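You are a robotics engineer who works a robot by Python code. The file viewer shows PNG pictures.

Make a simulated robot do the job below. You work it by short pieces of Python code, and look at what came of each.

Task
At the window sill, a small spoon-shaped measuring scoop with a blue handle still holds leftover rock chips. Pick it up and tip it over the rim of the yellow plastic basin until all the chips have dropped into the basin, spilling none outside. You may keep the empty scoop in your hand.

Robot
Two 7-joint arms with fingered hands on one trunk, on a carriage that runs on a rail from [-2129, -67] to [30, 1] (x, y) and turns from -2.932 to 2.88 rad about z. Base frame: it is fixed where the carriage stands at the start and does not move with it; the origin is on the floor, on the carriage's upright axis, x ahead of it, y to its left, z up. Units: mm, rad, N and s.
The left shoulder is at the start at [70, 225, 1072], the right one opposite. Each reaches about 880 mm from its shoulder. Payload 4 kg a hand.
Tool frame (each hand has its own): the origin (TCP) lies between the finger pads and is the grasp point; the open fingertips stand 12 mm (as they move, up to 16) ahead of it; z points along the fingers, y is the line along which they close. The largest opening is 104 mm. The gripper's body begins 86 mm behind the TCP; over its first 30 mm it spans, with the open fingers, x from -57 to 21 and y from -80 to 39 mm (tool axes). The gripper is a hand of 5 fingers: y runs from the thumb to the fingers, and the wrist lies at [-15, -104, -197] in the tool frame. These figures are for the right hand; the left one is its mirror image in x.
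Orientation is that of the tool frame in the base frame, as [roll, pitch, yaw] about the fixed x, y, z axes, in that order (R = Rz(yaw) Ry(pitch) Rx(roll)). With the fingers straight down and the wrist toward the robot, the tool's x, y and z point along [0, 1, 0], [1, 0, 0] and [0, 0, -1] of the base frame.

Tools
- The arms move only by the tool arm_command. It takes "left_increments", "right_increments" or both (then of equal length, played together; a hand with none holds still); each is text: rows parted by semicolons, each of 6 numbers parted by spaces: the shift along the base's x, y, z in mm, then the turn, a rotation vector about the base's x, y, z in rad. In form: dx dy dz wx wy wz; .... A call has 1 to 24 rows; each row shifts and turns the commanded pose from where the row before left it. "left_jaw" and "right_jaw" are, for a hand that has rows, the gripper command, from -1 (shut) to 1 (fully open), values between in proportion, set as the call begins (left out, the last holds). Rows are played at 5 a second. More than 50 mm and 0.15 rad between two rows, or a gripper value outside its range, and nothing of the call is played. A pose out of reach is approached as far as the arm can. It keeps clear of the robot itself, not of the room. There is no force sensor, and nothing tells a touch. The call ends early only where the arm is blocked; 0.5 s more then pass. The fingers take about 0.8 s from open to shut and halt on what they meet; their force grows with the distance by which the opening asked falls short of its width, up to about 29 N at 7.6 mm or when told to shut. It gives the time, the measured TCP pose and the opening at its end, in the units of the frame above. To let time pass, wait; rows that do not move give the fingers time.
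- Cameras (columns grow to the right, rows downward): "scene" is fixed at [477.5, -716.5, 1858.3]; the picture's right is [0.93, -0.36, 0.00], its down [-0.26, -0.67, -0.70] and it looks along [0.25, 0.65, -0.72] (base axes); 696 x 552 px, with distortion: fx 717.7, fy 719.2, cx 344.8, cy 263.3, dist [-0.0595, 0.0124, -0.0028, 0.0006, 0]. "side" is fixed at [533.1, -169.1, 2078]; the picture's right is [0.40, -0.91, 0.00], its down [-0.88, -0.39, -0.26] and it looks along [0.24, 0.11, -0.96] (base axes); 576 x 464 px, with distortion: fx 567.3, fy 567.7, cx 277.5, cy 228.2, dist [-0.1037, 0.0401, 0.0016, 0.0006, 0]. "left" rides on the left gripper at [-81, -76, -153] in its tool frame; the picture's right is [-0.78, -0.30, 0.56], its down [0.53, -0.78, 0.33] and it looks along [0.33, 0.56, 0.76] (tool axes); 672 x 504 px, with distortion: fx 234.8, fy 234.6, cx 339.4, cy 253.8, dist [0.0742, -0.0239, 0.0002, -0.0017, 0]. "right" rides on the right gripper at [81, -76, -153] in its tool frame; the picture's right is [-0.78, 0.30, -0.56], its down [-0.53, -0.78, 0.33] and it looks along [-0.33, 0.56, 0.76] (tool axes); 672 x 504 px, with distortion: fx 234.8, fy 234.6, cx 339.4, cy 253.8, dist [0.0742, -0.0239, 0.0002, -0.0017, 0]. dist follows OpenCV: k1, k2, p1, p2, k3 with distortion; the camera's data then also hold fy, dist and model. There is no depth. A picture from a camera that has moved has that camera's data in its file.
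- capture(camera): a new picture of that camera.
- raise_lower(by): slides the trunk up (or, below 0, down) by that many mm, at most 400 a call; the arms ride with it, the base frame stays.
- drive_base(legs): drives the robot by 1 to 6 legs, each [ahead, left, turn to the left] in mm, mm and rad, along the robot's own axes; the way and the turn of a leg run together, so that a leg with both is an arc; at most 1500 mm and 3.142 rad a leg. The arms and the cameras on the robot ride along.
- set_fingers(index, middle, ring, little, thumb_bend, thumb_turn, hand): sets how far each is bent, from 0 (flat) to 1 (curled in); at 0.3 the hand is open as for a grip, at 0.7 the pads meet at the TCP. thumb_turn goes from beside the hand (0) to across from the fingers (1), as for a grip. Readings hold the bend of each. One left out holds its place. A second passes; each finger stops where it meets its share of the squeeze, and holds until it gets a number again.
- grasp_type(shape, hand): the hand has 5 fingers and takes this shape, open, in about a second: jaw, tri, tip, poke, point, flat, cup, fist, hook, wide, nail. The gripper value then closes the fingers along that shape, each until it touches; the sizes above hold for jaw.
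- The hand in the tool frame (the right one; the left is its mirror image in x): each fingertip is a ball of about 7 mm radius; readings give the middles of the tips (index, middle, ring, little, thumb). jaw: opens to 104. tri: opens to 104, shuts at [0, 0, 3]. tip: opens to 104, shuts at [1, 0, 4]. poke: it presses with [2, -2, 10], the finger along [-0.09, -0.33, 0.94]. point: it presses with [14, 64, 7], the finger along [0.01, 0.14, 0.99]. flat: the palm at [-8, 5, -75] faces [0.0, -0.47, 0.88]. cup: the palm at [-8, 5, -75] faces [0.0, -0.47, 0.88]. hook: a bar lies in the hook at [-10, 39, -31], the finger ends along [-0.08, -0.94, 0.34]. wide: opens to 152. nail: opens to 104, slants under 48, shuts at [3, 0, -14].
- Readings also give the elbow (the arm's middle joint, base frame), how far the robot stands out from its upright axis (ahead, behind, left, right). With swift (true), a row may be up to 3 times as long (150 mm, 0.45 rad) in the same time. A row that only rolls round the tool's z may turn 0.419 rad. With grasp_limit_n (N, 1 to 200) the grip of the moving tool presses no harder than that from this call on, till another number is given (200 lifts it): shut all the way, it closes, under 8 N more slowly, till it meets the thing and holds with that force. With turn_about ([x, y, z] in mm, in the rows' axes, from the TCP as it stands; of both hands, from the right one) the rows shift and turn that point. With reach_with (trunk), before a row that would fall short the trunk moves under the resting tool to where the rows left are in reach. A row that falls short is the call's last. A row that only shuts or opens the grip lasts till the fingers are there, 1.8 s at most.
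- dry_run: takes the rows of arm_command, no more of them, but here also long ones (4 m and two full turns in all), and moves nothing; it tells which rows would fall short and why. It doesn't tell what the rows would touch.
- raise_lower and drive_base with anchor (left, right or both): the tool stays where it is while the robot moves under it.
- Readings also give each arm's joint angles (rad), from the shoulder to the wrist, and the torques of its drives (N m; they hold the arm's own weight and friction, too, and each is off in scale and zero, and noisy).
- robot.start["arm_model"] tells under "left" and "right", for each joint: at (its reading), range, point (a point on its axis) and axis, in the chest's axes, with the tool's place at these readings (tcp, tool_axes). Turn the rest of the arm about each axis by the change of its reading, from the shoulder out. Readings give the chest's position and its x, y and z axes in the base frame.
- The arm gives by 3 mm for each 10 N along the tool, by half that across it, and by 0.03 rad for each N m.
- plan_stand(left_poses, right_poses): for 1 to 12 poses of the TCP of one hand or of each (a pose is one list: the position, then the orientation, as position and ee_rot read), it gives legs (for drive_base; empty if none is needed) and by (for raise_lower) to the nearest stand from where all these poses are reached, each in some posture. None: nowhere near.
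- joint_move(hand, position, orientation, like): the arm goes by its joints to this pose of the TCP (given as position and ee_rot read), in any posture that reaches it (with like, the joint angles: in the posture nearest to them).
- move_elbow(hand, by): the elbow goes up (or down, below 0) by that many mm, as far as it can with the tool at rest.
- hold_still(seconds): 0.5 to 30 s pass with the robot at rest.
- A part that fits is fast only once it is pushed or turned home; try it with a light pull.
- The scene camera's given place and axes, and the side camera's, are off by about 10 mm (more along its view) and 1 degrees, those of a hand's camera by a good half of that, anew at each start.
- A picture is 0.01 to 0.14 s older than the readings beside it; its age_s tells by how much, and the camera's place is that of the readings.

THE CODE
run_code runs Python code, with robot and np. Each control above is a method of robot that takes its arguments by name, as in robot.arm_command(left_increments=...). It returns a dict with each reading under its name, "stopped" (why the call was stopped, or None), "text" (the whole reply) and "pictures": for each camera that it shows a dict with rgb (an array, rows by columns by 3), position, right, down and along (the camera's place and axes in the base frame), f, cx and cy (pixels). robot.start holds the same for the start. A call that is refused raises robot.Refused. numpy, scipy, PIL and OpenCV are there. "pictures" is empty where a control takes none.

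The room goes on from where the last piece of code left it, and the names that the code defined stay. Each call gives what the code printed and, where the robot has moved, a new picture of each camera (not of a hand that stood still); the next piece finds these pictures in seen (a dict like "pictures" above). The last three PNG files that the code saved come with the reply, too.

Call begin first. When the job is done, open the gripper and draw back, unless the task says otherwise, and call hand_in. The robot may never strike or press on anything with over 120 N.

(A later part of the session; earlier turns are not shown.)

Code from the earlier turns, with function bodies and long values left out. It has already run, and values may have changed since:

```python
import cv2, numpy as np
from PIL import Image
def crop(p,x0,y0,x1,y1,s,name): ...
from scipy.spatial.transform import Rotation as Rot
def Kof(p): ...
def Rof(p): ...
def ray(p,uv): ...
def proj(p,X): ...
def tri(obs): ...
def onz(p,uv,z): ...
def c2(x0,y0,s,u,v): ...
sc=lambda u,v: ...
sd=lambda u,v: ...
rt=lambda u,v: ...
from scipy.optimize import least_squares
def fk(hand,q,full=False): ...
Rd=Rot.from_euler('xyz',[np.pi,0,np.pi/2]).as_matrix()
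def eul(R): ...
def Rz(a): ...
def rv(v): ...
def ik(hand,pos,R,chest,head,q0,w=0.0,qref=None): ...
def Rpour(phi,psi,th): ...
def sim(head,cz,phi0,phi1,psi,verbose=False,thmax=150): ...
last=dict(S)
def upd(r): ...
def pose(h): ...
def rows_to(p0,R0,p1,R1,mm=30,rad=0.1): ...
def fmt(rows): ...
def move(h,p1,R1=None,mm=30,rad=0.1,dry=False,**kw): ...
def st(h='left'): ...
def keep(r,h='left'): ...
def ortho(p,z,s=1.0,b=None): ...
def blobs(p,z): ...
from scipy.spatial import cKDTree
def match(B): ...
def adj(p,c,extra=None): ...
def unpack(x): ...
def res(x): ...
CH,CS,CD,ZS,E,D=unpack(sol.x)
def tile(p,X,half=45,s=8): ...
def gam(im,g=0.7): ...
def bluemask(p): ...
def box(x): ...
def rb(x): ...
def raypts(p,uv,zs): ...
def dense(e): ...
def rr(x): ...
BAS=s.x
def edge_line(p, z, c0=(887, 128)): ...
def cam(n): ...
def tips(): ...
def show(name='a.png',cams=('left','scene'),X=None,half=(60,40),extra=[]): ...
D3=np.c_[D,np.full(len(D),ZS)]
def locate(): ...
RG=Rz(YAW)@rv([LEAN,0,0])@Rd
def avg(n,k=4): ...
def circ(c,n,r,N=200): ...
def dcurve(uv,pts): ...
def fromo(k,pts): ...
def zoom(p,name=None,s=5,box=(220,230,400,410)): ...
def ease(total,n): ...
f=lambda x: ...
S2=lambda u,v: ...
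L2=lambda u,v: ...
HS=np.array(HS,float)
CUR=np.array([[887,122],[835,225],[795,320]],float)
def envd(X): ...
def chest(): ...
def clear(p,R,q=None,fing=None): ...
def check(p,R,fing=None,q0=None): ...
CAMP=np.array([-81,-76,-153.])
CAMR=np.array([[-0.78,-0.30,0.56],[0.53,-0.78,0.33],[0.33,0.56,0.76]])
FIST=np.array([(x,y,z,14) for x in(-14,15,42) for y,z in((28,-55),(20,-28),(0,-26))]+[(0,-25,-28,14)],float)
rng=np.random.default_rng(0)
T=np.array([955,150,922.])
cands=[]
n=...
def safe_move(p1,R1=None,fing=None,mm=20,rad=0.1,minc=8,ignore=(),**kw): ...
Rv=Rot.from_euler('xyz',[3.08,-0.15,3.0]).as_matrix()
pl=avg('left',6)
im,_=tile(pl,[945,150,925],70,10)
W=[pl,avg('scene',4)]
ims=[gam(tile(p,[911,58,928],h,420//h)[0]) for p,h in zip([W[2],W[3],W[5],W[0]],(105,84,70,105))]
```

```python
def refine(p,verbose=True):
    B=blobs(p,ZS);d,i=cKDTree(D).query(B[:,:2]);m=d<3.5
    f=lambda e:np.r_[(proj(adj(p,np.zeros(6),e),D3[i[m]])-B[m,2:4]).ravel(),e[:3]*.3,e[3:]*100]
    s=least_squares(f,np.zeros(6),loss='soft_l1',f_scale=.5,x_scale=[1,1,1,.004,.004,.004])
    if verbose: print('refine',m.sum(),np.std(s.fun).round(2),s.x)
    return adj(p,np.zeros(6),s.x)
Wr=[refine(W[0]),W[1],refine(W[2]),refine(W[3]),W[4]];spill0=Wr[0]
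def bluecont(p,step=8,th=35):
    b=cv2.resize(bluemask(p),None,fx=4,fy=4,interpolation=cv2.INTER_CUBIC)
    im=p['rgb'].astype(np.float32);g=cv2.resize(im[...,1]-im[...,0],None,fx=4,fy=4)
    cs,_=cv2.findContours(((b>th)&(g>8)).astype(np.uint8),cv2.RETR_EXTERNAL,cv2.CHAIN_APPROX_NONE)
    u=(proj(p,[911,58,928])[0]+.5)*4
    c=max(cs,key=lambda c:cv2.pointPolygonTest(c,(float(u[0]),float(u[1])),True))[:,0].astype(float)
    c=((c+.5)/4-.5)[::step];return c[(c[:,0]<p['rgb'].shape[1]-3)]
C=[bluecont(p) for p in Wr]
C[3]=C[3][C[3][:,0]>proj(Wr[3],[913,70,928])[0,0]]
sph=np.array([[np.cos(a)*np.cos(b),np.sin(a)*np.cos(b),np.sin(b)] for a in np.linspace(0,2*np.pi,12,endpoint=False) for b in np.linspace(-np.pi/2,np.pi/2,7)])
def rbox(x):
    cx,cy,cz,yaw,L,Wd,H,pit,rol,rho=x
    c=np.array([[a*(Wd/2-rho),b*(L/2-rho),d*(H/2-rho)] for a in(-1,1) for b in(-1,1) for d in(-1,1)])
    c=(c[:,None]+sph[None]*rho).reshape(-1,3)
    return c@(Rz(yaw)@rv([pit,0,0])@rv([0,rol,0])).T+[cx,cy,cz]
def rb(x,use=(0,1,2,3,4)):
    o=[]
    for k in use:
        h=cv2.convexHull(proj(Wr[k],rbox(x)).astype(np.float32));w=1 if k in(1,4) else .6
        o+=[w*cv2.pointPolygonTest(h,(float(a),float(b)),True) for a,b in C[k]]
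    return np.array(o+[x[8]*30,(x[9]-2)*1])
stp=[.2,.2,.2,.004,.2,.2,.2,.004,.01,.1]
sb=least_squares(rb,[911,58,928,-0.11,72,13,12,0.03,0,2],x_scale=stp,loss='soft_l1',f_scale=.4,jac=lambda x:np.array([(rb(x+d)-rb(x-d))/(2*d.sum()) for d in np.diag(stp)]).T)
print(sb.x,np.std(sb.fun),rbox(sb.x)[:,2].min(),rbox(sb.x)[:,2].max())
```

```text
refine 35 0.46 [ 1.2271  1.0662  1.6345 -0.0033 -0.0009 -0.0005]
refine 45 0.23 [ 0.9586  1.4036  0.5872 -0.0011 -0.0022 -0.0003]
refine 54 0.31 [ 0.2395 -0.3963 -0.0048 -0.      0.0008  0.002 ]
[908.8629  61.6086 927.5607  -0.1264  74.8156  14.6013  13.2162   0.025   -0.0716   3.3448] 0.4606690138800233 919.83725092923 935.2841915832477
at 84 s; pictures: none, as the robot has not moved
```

```python
HX=sb.x.copy()
r=safe_move([860,20,1000],Rz(-0.126)@Rd,FIST)
ims=[]
for sh in ('nail','tri'):
    r=upd(robot.grasp_type(shape=sh,hand='left'))
    for j in (-0.4,-0.73):
        r=upd(robot.arm_command(left_increments='0 0 0 0 0 0;0 0 0 0 0 0',left_jaw=j));print(sh,j,last['left_grip_width'],last['left_fingertips'])
    ims.append(np.vstack([zoom(cam('left'),s=6,box=(260,220,400,360)),gam(tile(cam('scene'),pose('left')[0]+[0,0,15],42,10)[0])]))
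Image.fromarray(np.hstack(ims)).save('a.png')
r=upd(robot.arm_command(left_increments='0 0 0 0 0 0;0 0 0 0 0 0',left_jaw=-0.4));print(last['left_grip_width'],last['left_fingertips'])
```

```text
nail -0.4 31.6 [[-1.4, 22.5, -14.0], [8.9, -3.6, -47.3], [25.7, -7.3, -54.8], [35.6, -7.8, -61.0], [-1.8, -24.3, -14.5]]
nail -0.73 13.2 [[-2.0, 13.1, -13.4], [9.1, -3.9, -47.4], [25.2, -7.4, -56.3], [37.1, -8.1, -62.0], [-2.3, -13.5, -15.0]]
tri -0.4 29.4 [[-8.0, 22.5, 3.7], [8.2, 21.0, 3.7], [25.1, -7.3, -54.9], [36.6, -7.3, -62.5], [0.2, -23.3, 2.8]]
tri -0.73 12.2 [[-7.8, 13.6, 4.4], [8.9, 13.3, 3.5], [25.1, -7.3, -54.9], [37.0, -7.9, -61.7], [0.0, -14.5, 3.6]]
28.6 [[-7.9, 23.4, 4.1], [9.5, 22.2, 3.9], [25.1, -7.3, -54.9], [37.0, -7.9, -61.7], [-0.3, -24.0, 2.2]]
at 95 s; pictures: scene, left, side, a.png
```

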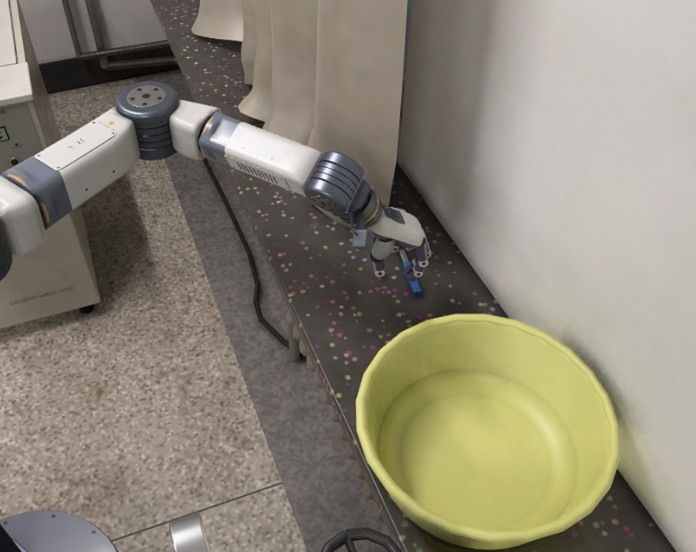

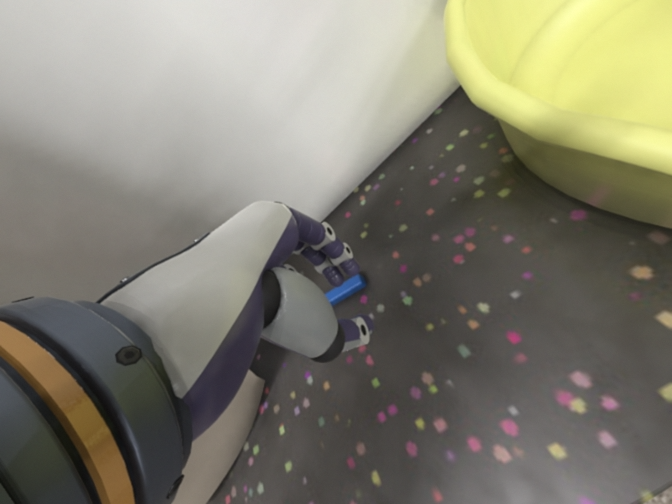

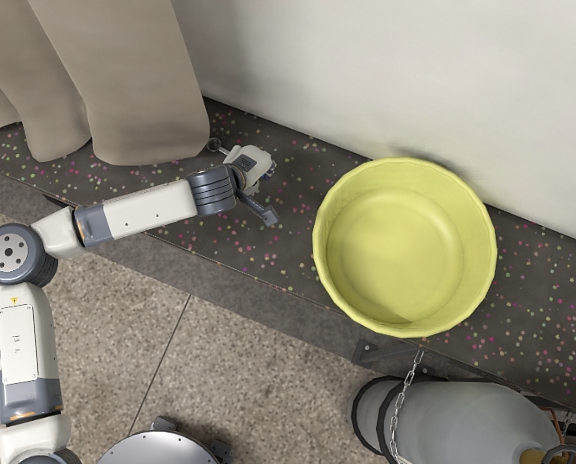

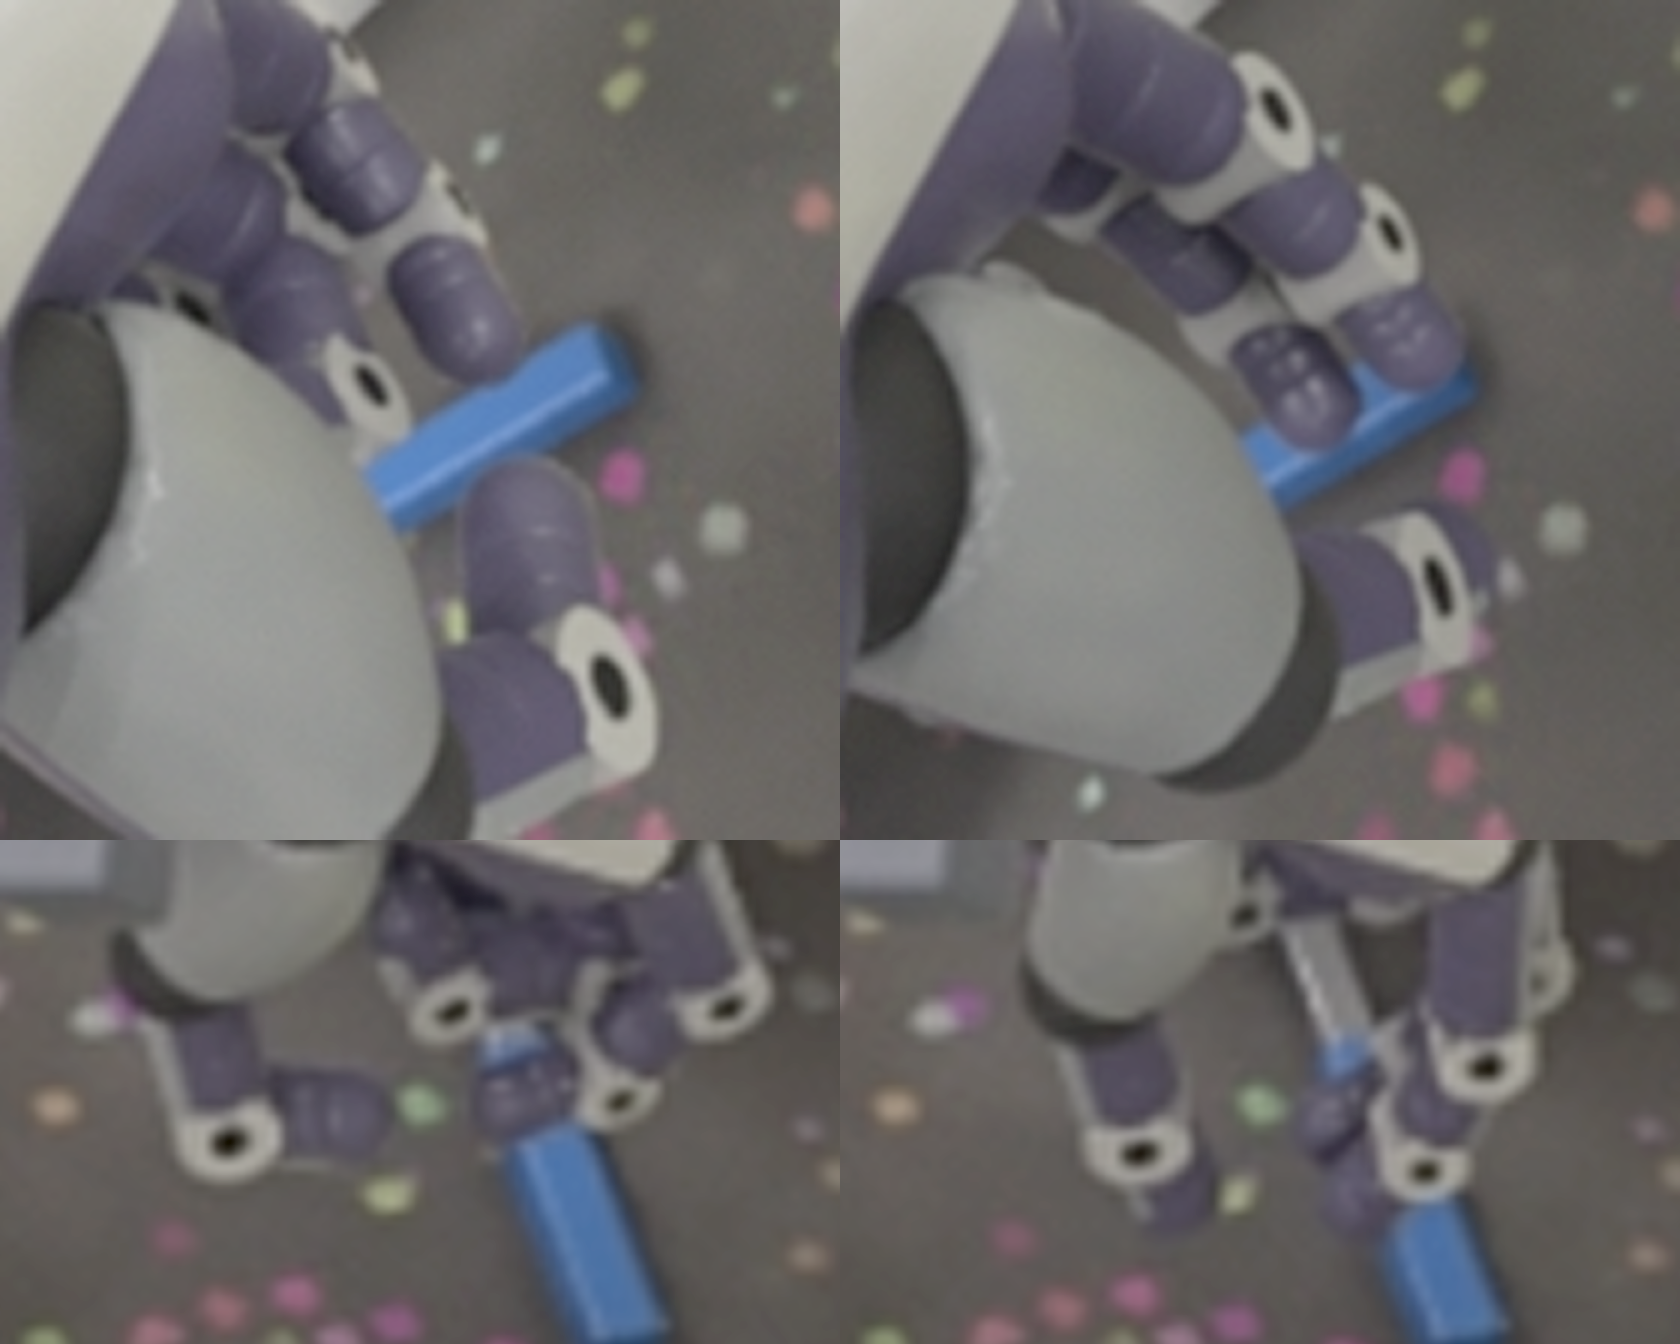

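```python
YAW=-0.126;AX=Rz(YAW)@np.array([0,1.,0]);LAT=Rz(YAW)@np.array([1.,0,0]);HC=np.array([HX[0],HX[1],0])
RG=Rz(YAW)@rv([0.01,0,0])@Rd
for d in (-5,0,5,10): print(d,check(HC+d*AX+[0,0,932],RG)[1:])
HB=box([HX[0],HX[1],HX[2],HX[3],74,14,13,0.025])
r=safe_move(HC-25*AX+[0,0,960],RG,mm=15)
r=safe_move(HC-25*AX+[0,0,938],RG,mm=5)
r=safe_move(HC+0*AX+[0,0,936],RG,mm=4,minc=4);st();t=locate()
show(extra=HB);print(tips())
def curtview(name='b.png'):
    p=cam('side');im,(x0,y0,s)=tile(p,[887,110,1050],50,8);im=gam(im).copy()
    for Y in ([887.5,133,1060],[885,127,1080],[884.5,123.5,1100]):
        u,v=(proj(p,Y)[0]-[x0,y0])*s+(s-1)/2;cv2.circle(im,(int(u),int(v)),3,(255,0,0),-1)
    Image.fromarray(im).save(name)
curtview()
```

```text
-5 (np.float64(0.0), {'sill': 40.0, 'wall': 69.0, 'curt': 20.0, 'basin': 85.0})
0 (np.float64(0.0), {'sill': 40.0, 'wall': 68.0, 'curt': 15.0, 'basin': 90.0})
5 (np.float64(0.0), {'sill': 40.0, 'wall': 68.0, 'curt': 10.0, 'basin': 94.0})
10 (np.float64(0.0), {'sill': 40.0, 'wall': 67.0, 'curt': 5.0, 'basin': 99.0})
left position [909.0, 62.7, 935.2]
left ee_rot [3.139, -0.009, 1.448]
left grip_width 28.7
left joint angles [1.302, 1.564, -1.527, 1.243, 1.227, -0.817, 0.696]
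left elbow [539.1, 254.5, 1203.0]
chest [27.3, 0.4, 1204.9] [28.5, -0.5, -0.951] t 100.0
n 32 rms 0.52 tcp by dots [910.8542  63.4376 937.089 ] reading [909.   62.7 935.2] drot [-0.0004  0.0025 -0.0006]
[[931.2711  52.0284 931.0897]
 [932.2106  69.4419 931.4432]
 [904.6276  88.0314 990.3046]
 [905.4646  99.8562 997.2098]
 [885.1522  65.3615 932.9352]]
at 100 s; pictures: scene, left, side, a.png, b.png
```

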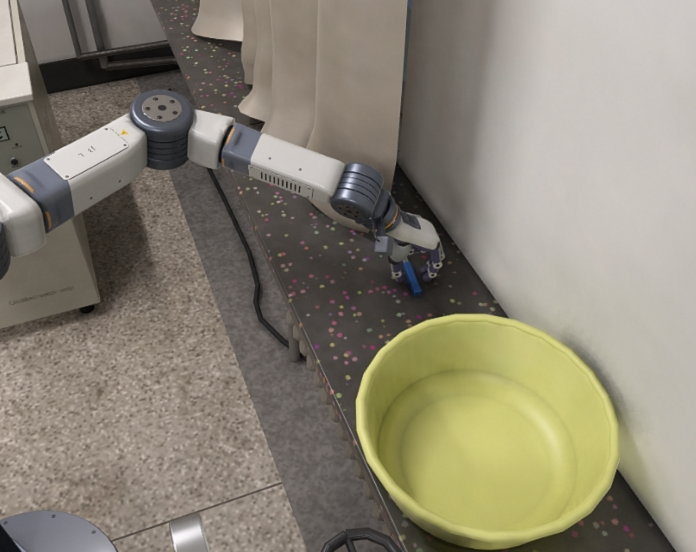

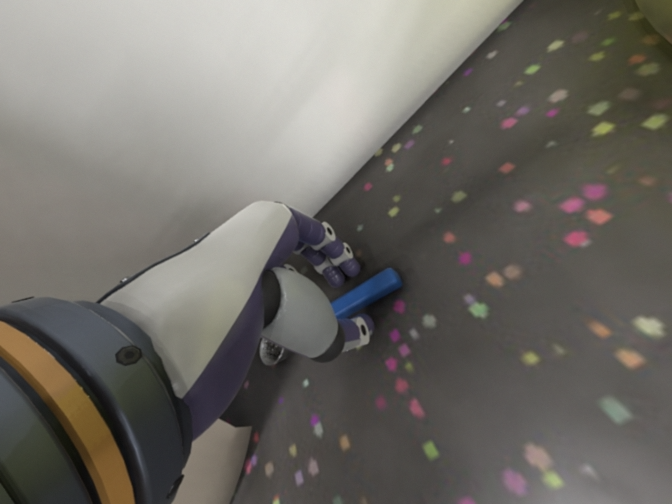

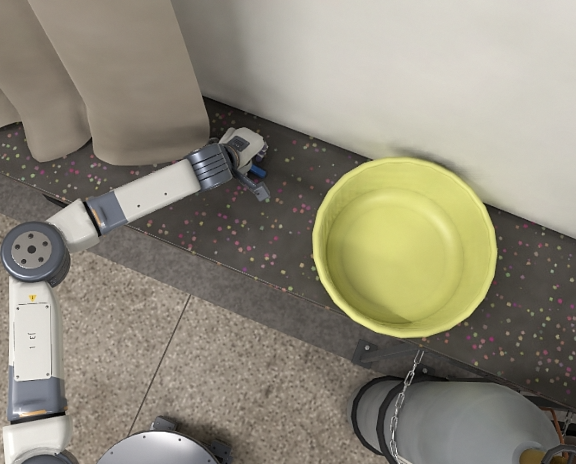

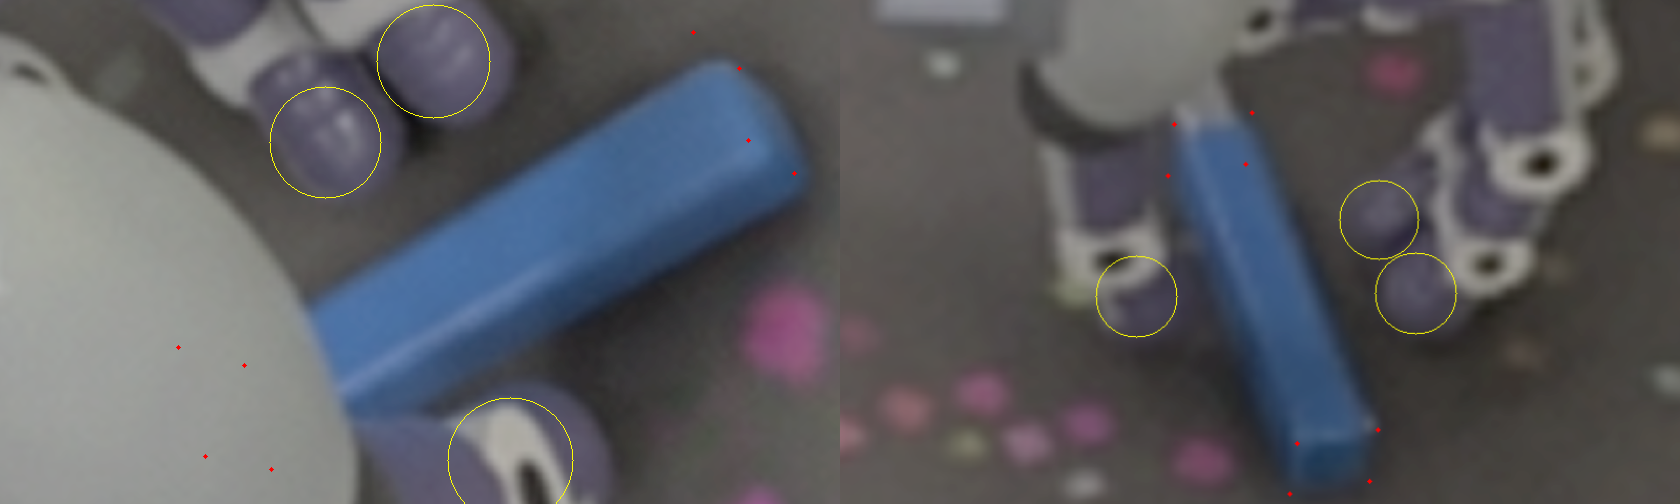

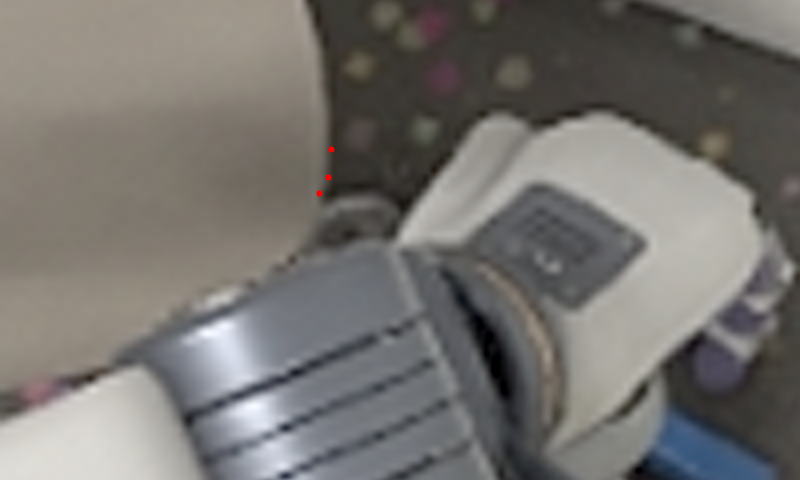

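```python
r=upd(robot.arm_command(left_increments=fmt([np.r_[AX*3-LAT*0.15,0,0,0]]*4)));st()
for k in range(5):
    r=upd(robot.arm_command(left_increments='0 0 -0.75 0 0 0;0 0 -0.75 0 0 0'))
    t=locate();print('   ',np.array(last['left_fingertips'])[[0,1,4]].ravel(),last['left_joint torques'])
    if (t[2]+last['left_position'][2])/2<931.3: break
show(extra=HB);curtview()
```

```text
left position [911.3, 73.7, 936.2]
left ee_rot [3.139, -0.009, 1.448]
left grip_width 28.7
left joint angles [1.295, 1.581, -1.527, 1.234, 1.253, -0.803, 0.665]
left elbow [542.2, 259.5, 1203.3]
chest [27.3, 0.4, 1204.9] [28.5, -0.5, -0.951] t 101.1
n 41 rms 0.32 tcp by dots [911.5456  74.69   937.3045] reading [911.7  74.4 936.2] drot [ 0.0004 -0.0003  0.0001]
    [ -7.9  23.4   4.1   9.5  22.2   3.9  -0.3 -24.    2.2] [6.63, 3.82, 7.26, -0.13, -0.3, 0.84, 0.28]
n 38 rms 0.14 tcp by dots [910.2664  73.5851 933.5583] reading [910.9  74.  932.6] drot [0.0003 0.0005 0.0002]
    [ -7.9  23.4   4.1   9.5  22.2   3.9  -0.3 -24.    2.2] [6.68, 4.38, 7.47, 0.12, -0.41, 0.8, 0.28]
n 40 rms 0.33 tcp by dots [910.1766  73.0062 930.9203] reading [910.1  73.6 930.9] drot [-0.0025  0.0018 -0.0003]
    [ -7.9  23.4   4.1   9.5  22.2   3.9  -0.3 -24.    2.2] [6.72, 4.16, 7.1, 0.08, -0.34, 0.7, 0.27]
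at 103 s; pictures: scene, left, side, a.png, b.png
```

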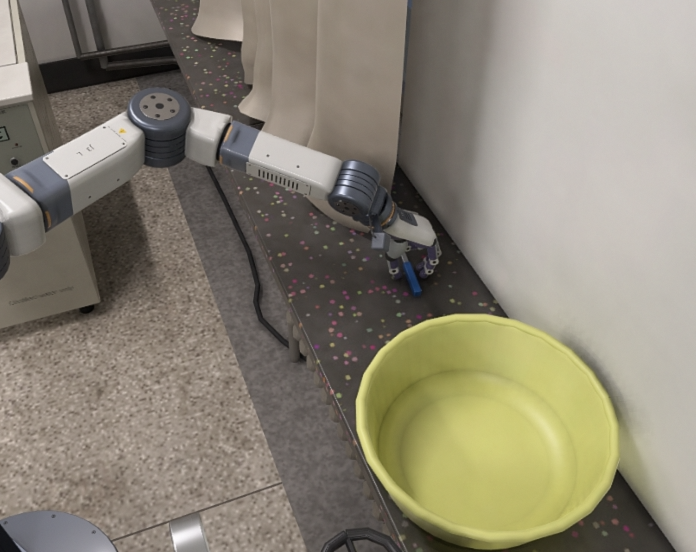

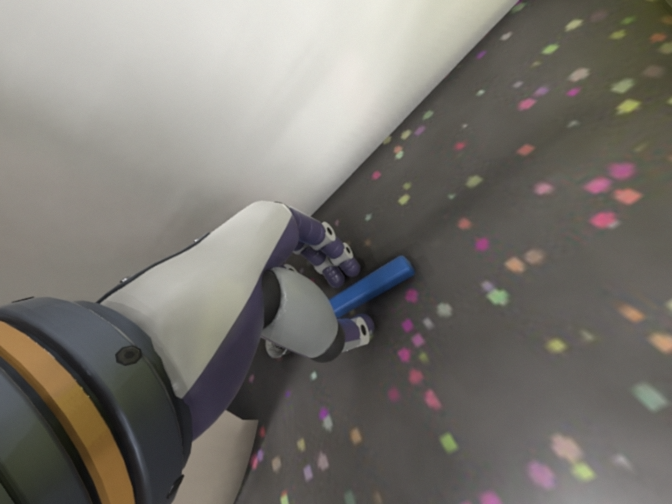

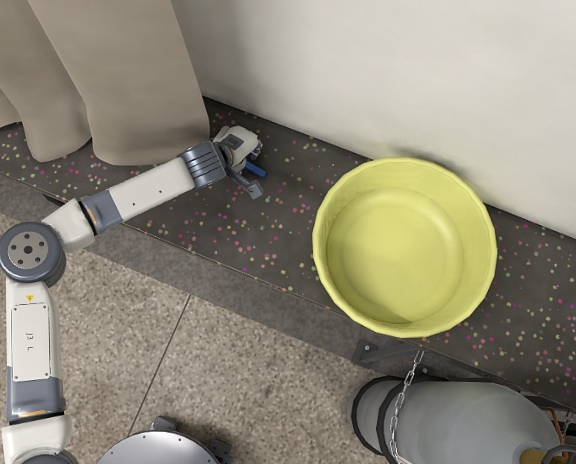

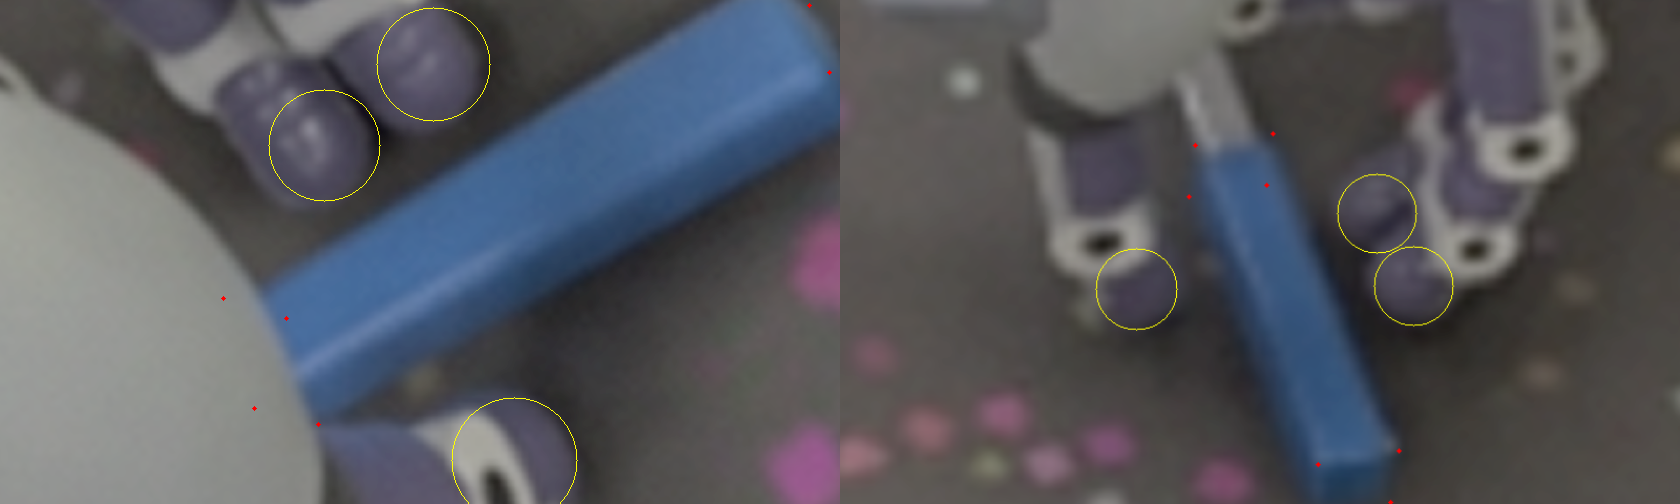

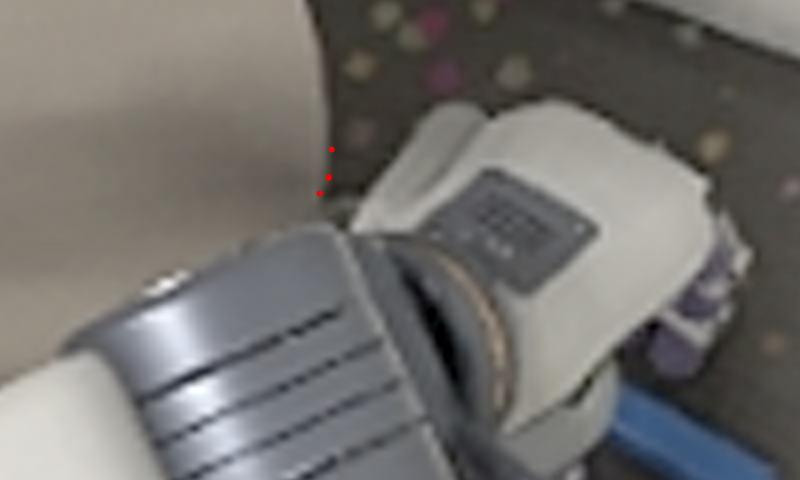

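```python
a=zoom(cam('left'),box=(240,230,420,410))
r=upd(robot.arm_command(left_increments='0 0 0 0 0 0',left_jaw=-0.58,grasp_limit_n=4));print(last['left_grip_width'],last['left_fingertips'])
r=upd(robot.arm_command(left_increments='0 0 0 0 0 0',left_jaw=-1,grasp_limit_n=4));print(last['left_grip_width'],last['left_fingertips'])
r=upd(robot.hold_still(seconds=1.5));print(last['left_grip_width'],last['left_fingertips']);st();t=locate()
b=zoom(cam('left'),box=(240,230,420,410));Image.fromarray(np.hstack([a,b])).save('b.png')
show(extra=HB);print(tips())
```

```text
19.7 [[-7.5, 17.2, 3.5], [9.8, 18.8, 3.9], [25.3, -7.3, -55.8], [35.7, -7.7, -61.2], [-0.2, -19.3, 3.1]]
10.3 [[-9.0, 11.0, 3.8], [8.8, 12.9, 4.2], [25.3, -7.3, -55.8], [35.7, -7.7, -61.2], [-0.1, -14.9, 2.4]]
10.7 [[-9.0, 11.0, 3.8], [8.8, 12.9, 4.2], [25.6, -6.8, -62.2], [35.9, -7.6, -67.1], [0.2, -14.2, 2.8]]
left position [910.1, 73.5, 930.7]
left ee_rot [3.14, -0.008, 1.446]
left grip_width 10.7
left joint angles [1.286, 1.581, -1.532, 1.236, 1.251, -0.791, 0.674]
left elbow [540.2, 260.5, 1200.6]
chest [27.3, 0.4, 1204.9] [28.5, -0.5, -0.951] t 106.6
n 42 rms 0.33 tcp by dots [910.1845  72.9925 930.644 ] reading [910.1  73.5 930.7] drot [-0.0035  0.0027 -0.0004]
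[[919.904   63.2304 926.8456]
 [924.0058  80.6579 926.5911]
 [906.3791  99.2652 993.0919]
 [906.8547 109.5464 998.0729]
 [896.0426  75.4878 927.8791]]
at 107 s; pictures: scene, left, side, b.png, a.png
```

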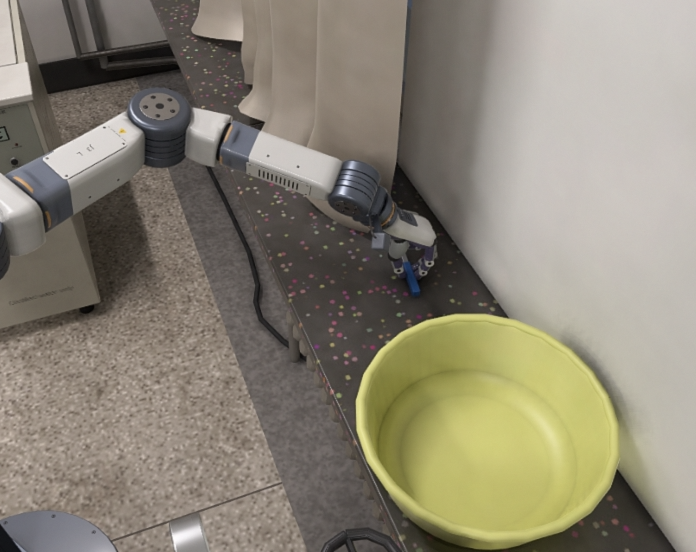

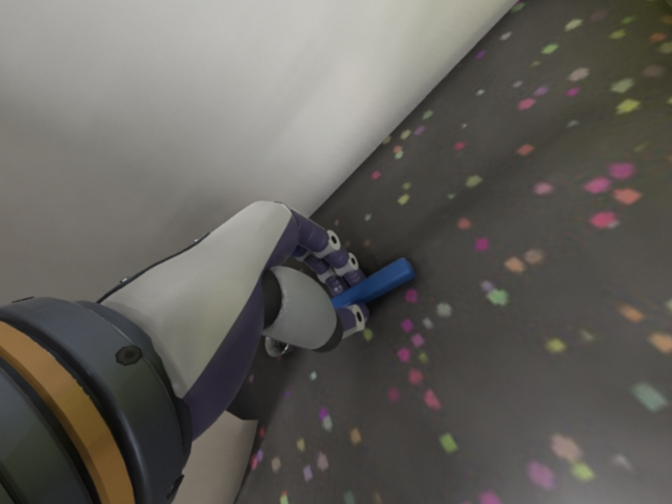

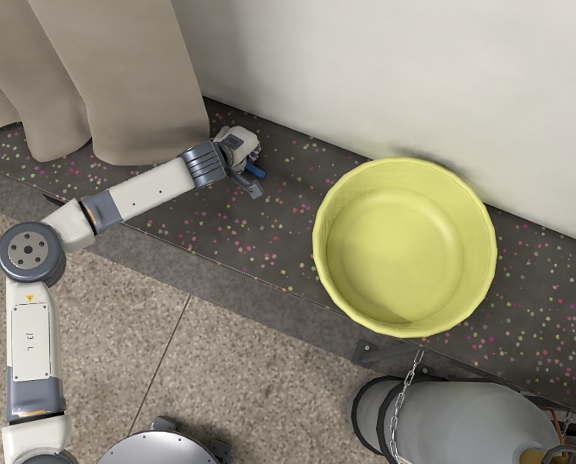

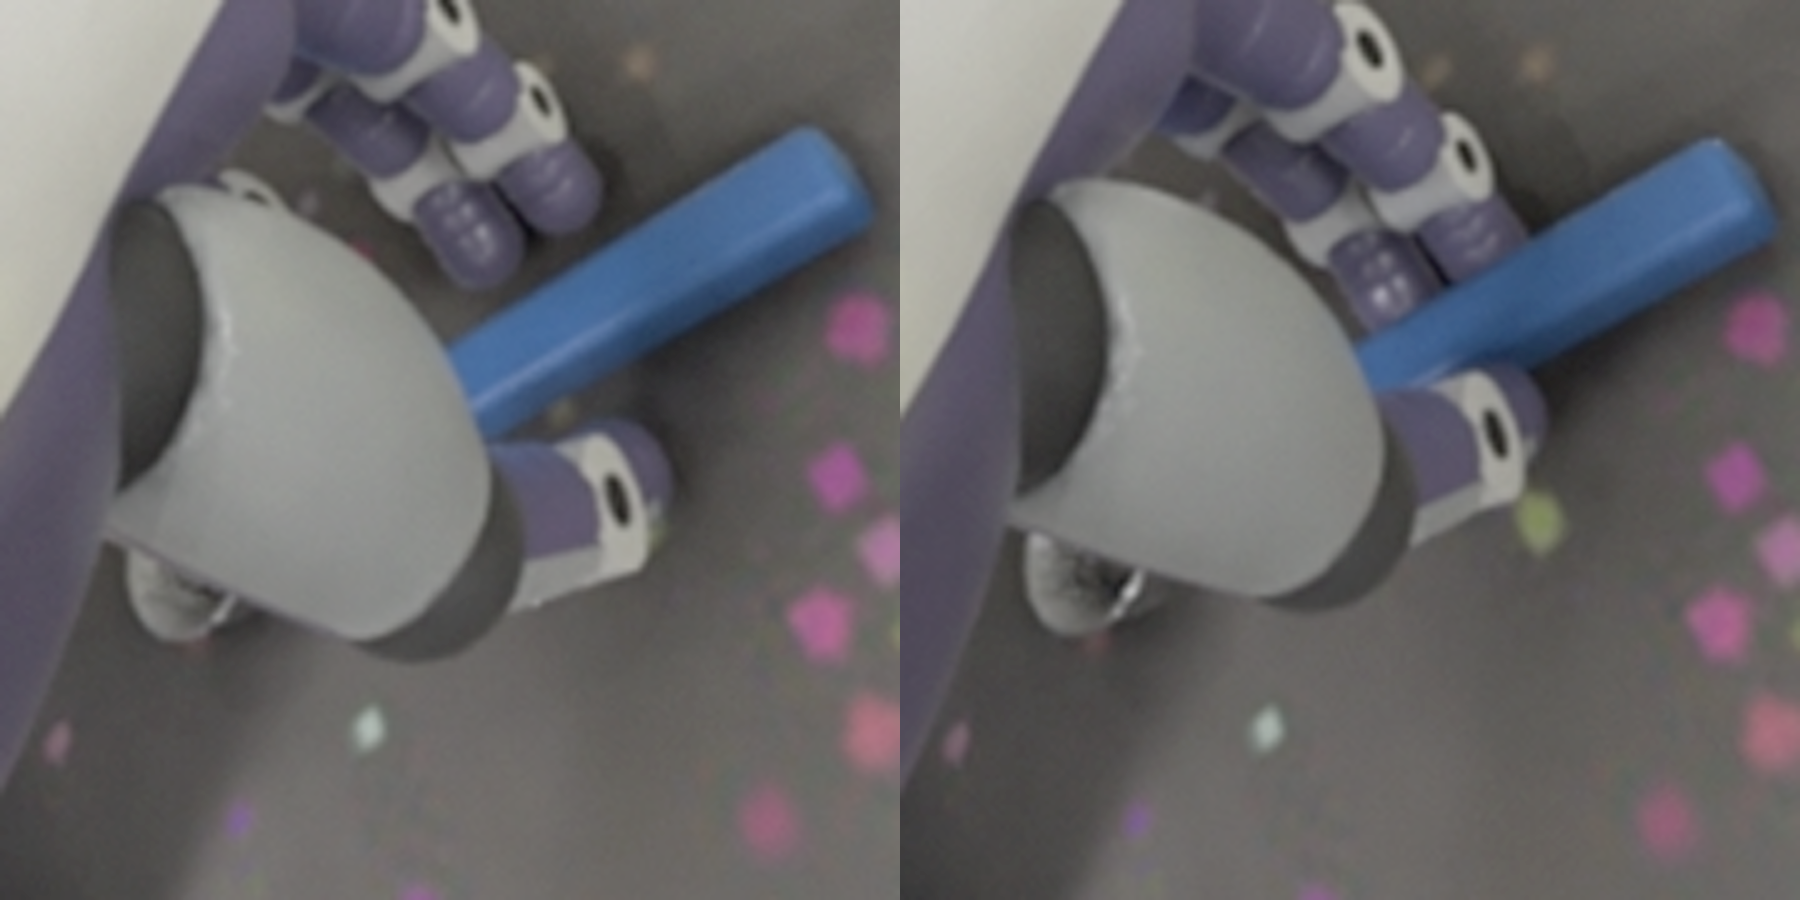

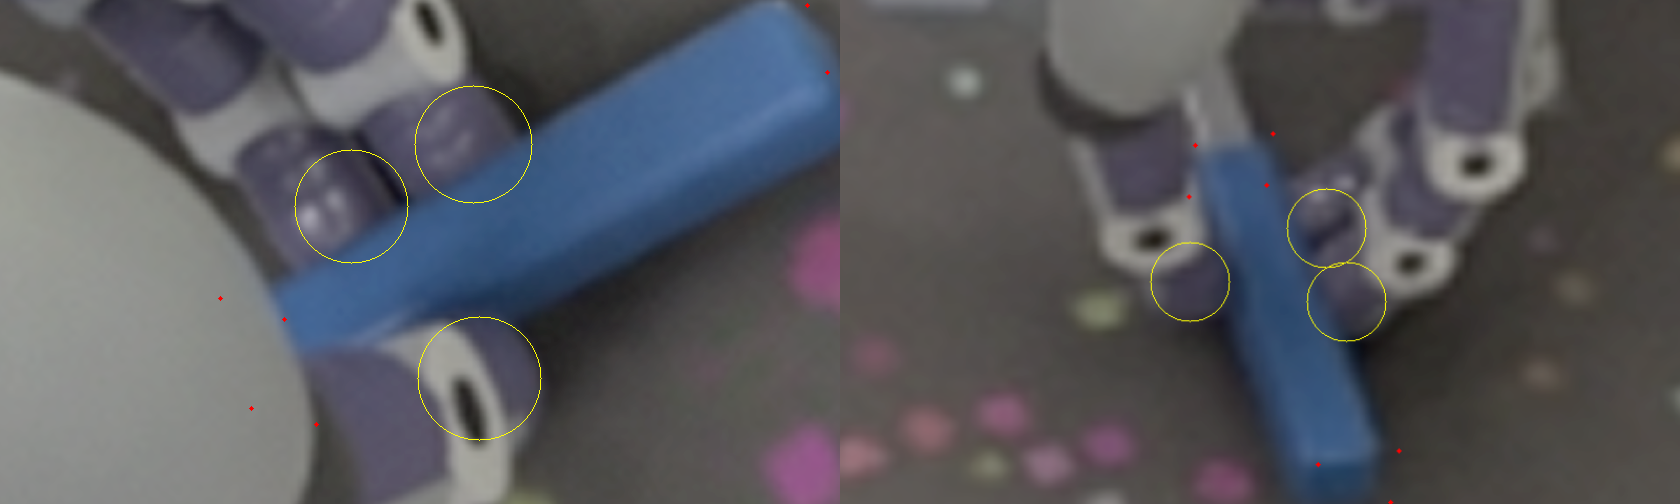

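```python
def track(p=None):
    p=p or cam('left');im=p['rgb'].astype(np.float32)
    w=np.clip((bluemask(p)-20)/20,0,1)*np.clip((im[...,1]-im[...,0]-4)/8,0,1);w[:225]=0;w[345:]=0;w[:,:315]=0;w[:,440:]=0
    yy,xx=np.mgrid[:504,:672];e=w*(xx>375)
    o=[(w*xx).sum()/w.sum(),(w*yy).sum()/w.sum(),w.sum(),(e*xx).sum()/e.sum(),(e*yy).sum()/e.sum()]
    print('t',last['clock'],'z',last['left_position'][2],'w',last['left_grip_width'],'blue',np.round(o,1),np.array(last['left_fingertips'])[[0,1,4],1:].ravel());return p
BOX=(240,230,420,410)
p0=track()
r=upd(robot.arm_command(left_increments='0 0 0 0 0 0;0 0 0 0 0 0',left_jaw=-1,grasp_limit_n=7));track()
r=upd(robot.hold_still(seconds=1.5));track()
for k in range(3):
    r=upd(robot.arm_command(left_increments='0 -0.3 0.7 0 0 0;0 -0.3 0.7 0 0 0;0 -0.3 0.7 0 0 0'));p1=track()
for k in range(3):
    r=upd(robot.hold_still(seconds=3));p1=track()
Image.fromarray(np.hstack([zoom(p0,box=BOX),zoom(p1,box=BOX)])).save('a.png')
```

```text
t 106.6 z 930.7 w 10.7 blue [ 375.4  283.9 1665.   392.9  275.6] [ 11.    3.8  12.9   4.2 -14.2   2.8]
t 107.4 z 930.7 w 9.2 blue [ 375.9  284.  1662.2  393.2  276.1] [ 11.    3.8  12.3   4.  -14.2   2.8]
t 108.9 z 930.7 w 9.2 blue [ 375.9  283.7 1682.9  393.1  275.6] [ 11.    3.8  12.3   4.  -14.1   3.3]
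t 109.6 z 933.9 w 9.2 blue [ 375.9  283.6 1696.4  393.2  275.6] [ 11.    3.8  12.3   4.  -14.1   3.3]
t 110.5 z 936.6 w 9.2 blue [ 376.1  283.6 1684.5  393.2  275.6] [ 11.    3.8  12.3   4.  -14.1   3.3]
t 111.6 z 939.1 w 9.2 blue [ 376.1  283.7 1726.3  393.2  275.6] [ 11.    3.8  12.3   4.  -14.1   3.3]
t 114.6 z 939.1 w 8.9 blue [ 376.1  283.5 1691.   393.2  275.5] [ 11.    3.8  11.7   4.  -14.1   3.3]
t 117.6 z 939.1 w 8.7 blue [ 376.   283.  1699.8  392.8  274.8] [ 11.    3.8  11.7   4.  -14.1   3.3]
t 120.6 z 939.1 w 8.6 blue [ 375.9  283.4 1688.1  392.8  275.3] [ 11.5   4.3  11.2   3.8 -14.1   3.3]
at 121 s; pictures: scene, left, side, a.png
```

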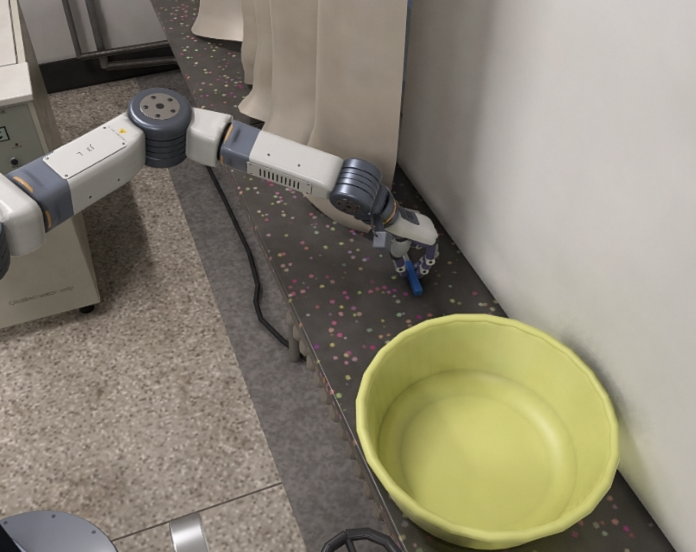

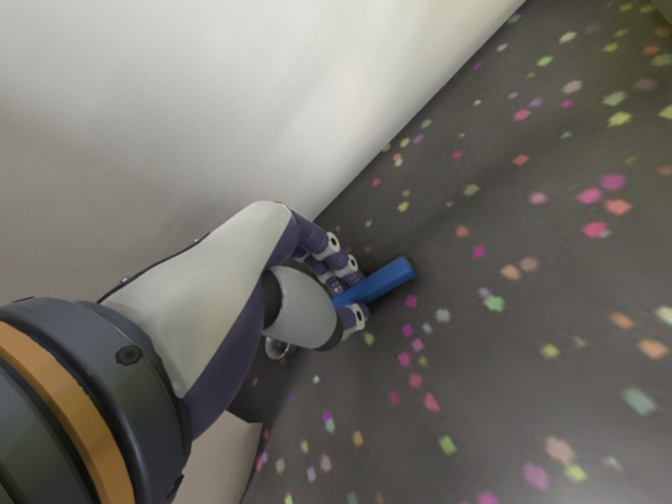

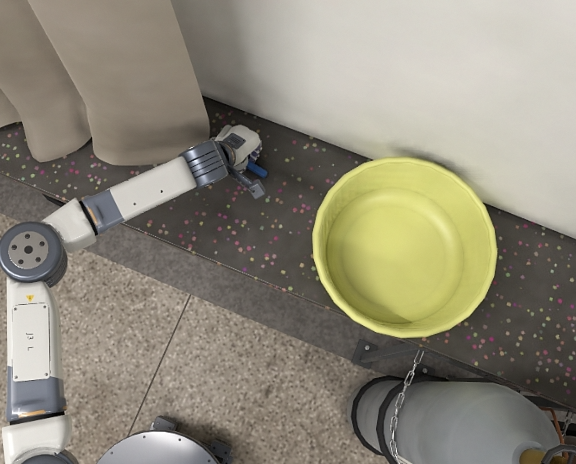

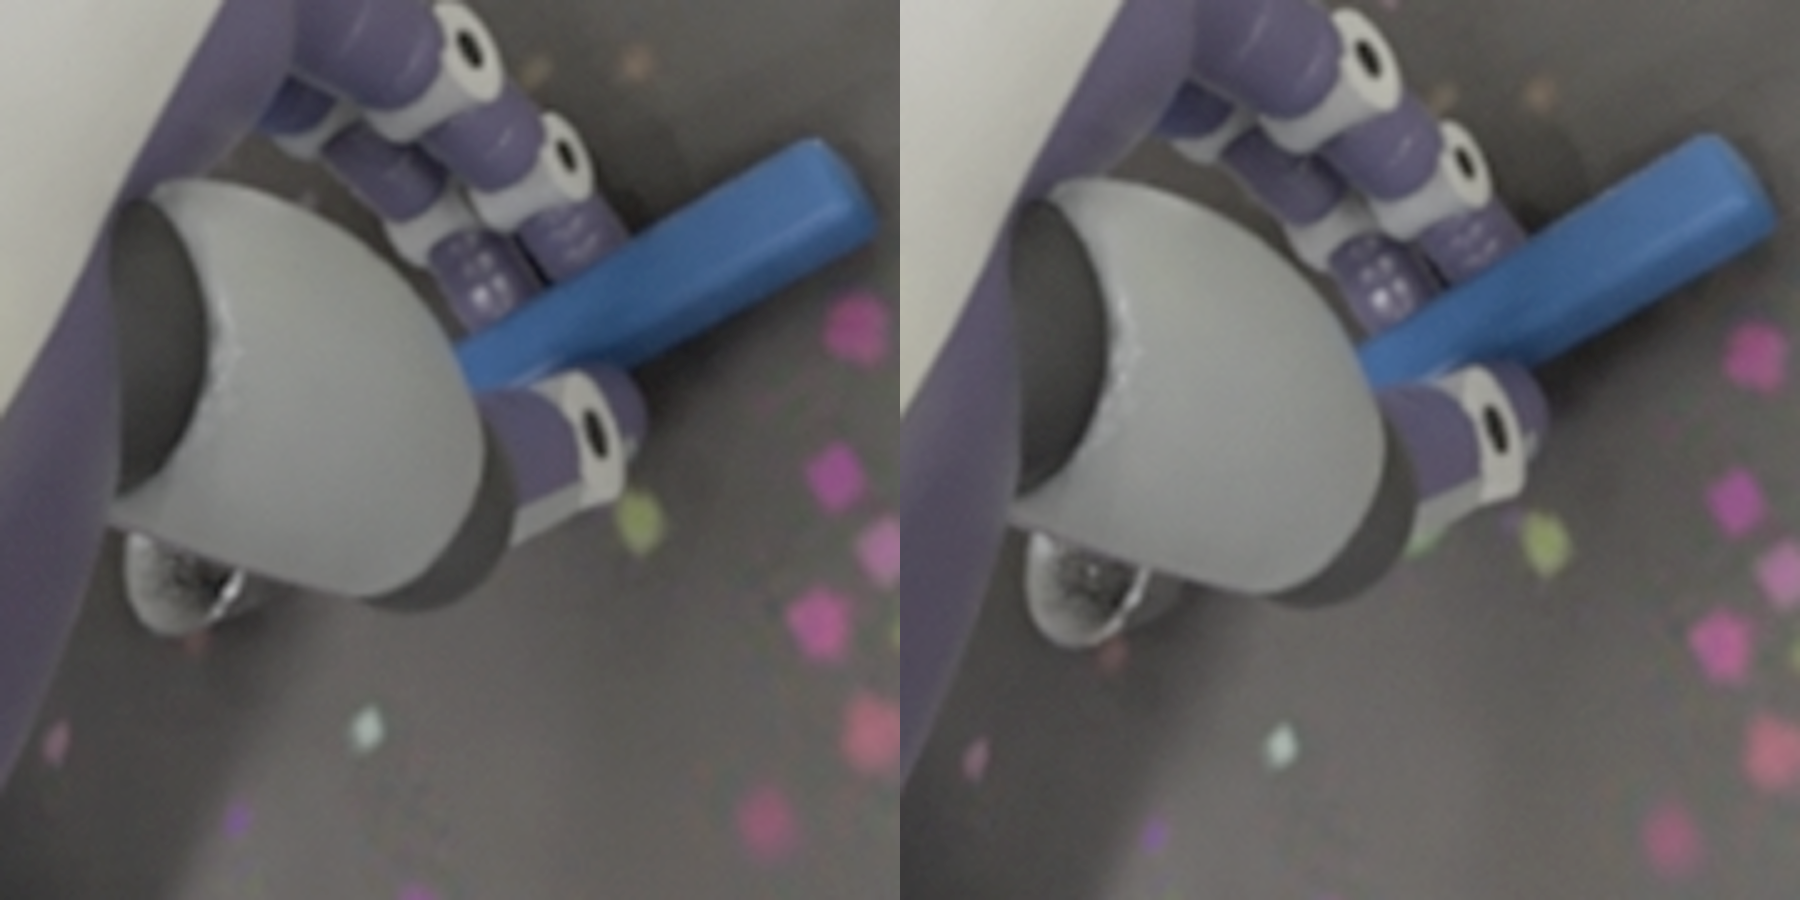

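```python
for k in range(3):
    r=upd(robot.arm_command(left_increments=fmt(ease([2,-19,-1 if k==0 else 0,0,0,0],6))));p2=track()
    if last['left_grip_width']<7: break
st()
Image.fromarray(np.hstack([zoom(p1,box=BOX),zoom(p2,box=BOX)])).save('a.png')
```

```text
t 122.1 z 936.3 w 9.5 blue [ 375.5  284.6 1671.   392.9  276.7] [  9.7   2.9  11.7   4.1 -13.6   3.2]
t 123.5 z 936.8 w 9.6 blue [ 375.4  284.3 1659.4  392.7  276.3] [  9.5   4.1  11.7   4.1 -13.6   3.2]
t 125.0 z 936.7 w 9.6 blue [ 375.3  284.3 1616.   392.6  276.2] [  9.5   4.1  11.7   4.1 -13.6   3.2]
left position [917.3, 14.3, 936.7]
left ee_rot [3.139, -0.012, 1.444]
left grip_width 9.6
left joint angles [1.3, 1.457, -1.484, 1.197, 1.168, -0.874, 0.749]
left elbow [557.6, 223.2, 1190.4]
chest [27.4, 0.4, 1204.9] [28.5, -0.5, -0.951] t 125.0
at 125 s; pictures: scene, left, side, a.png
```

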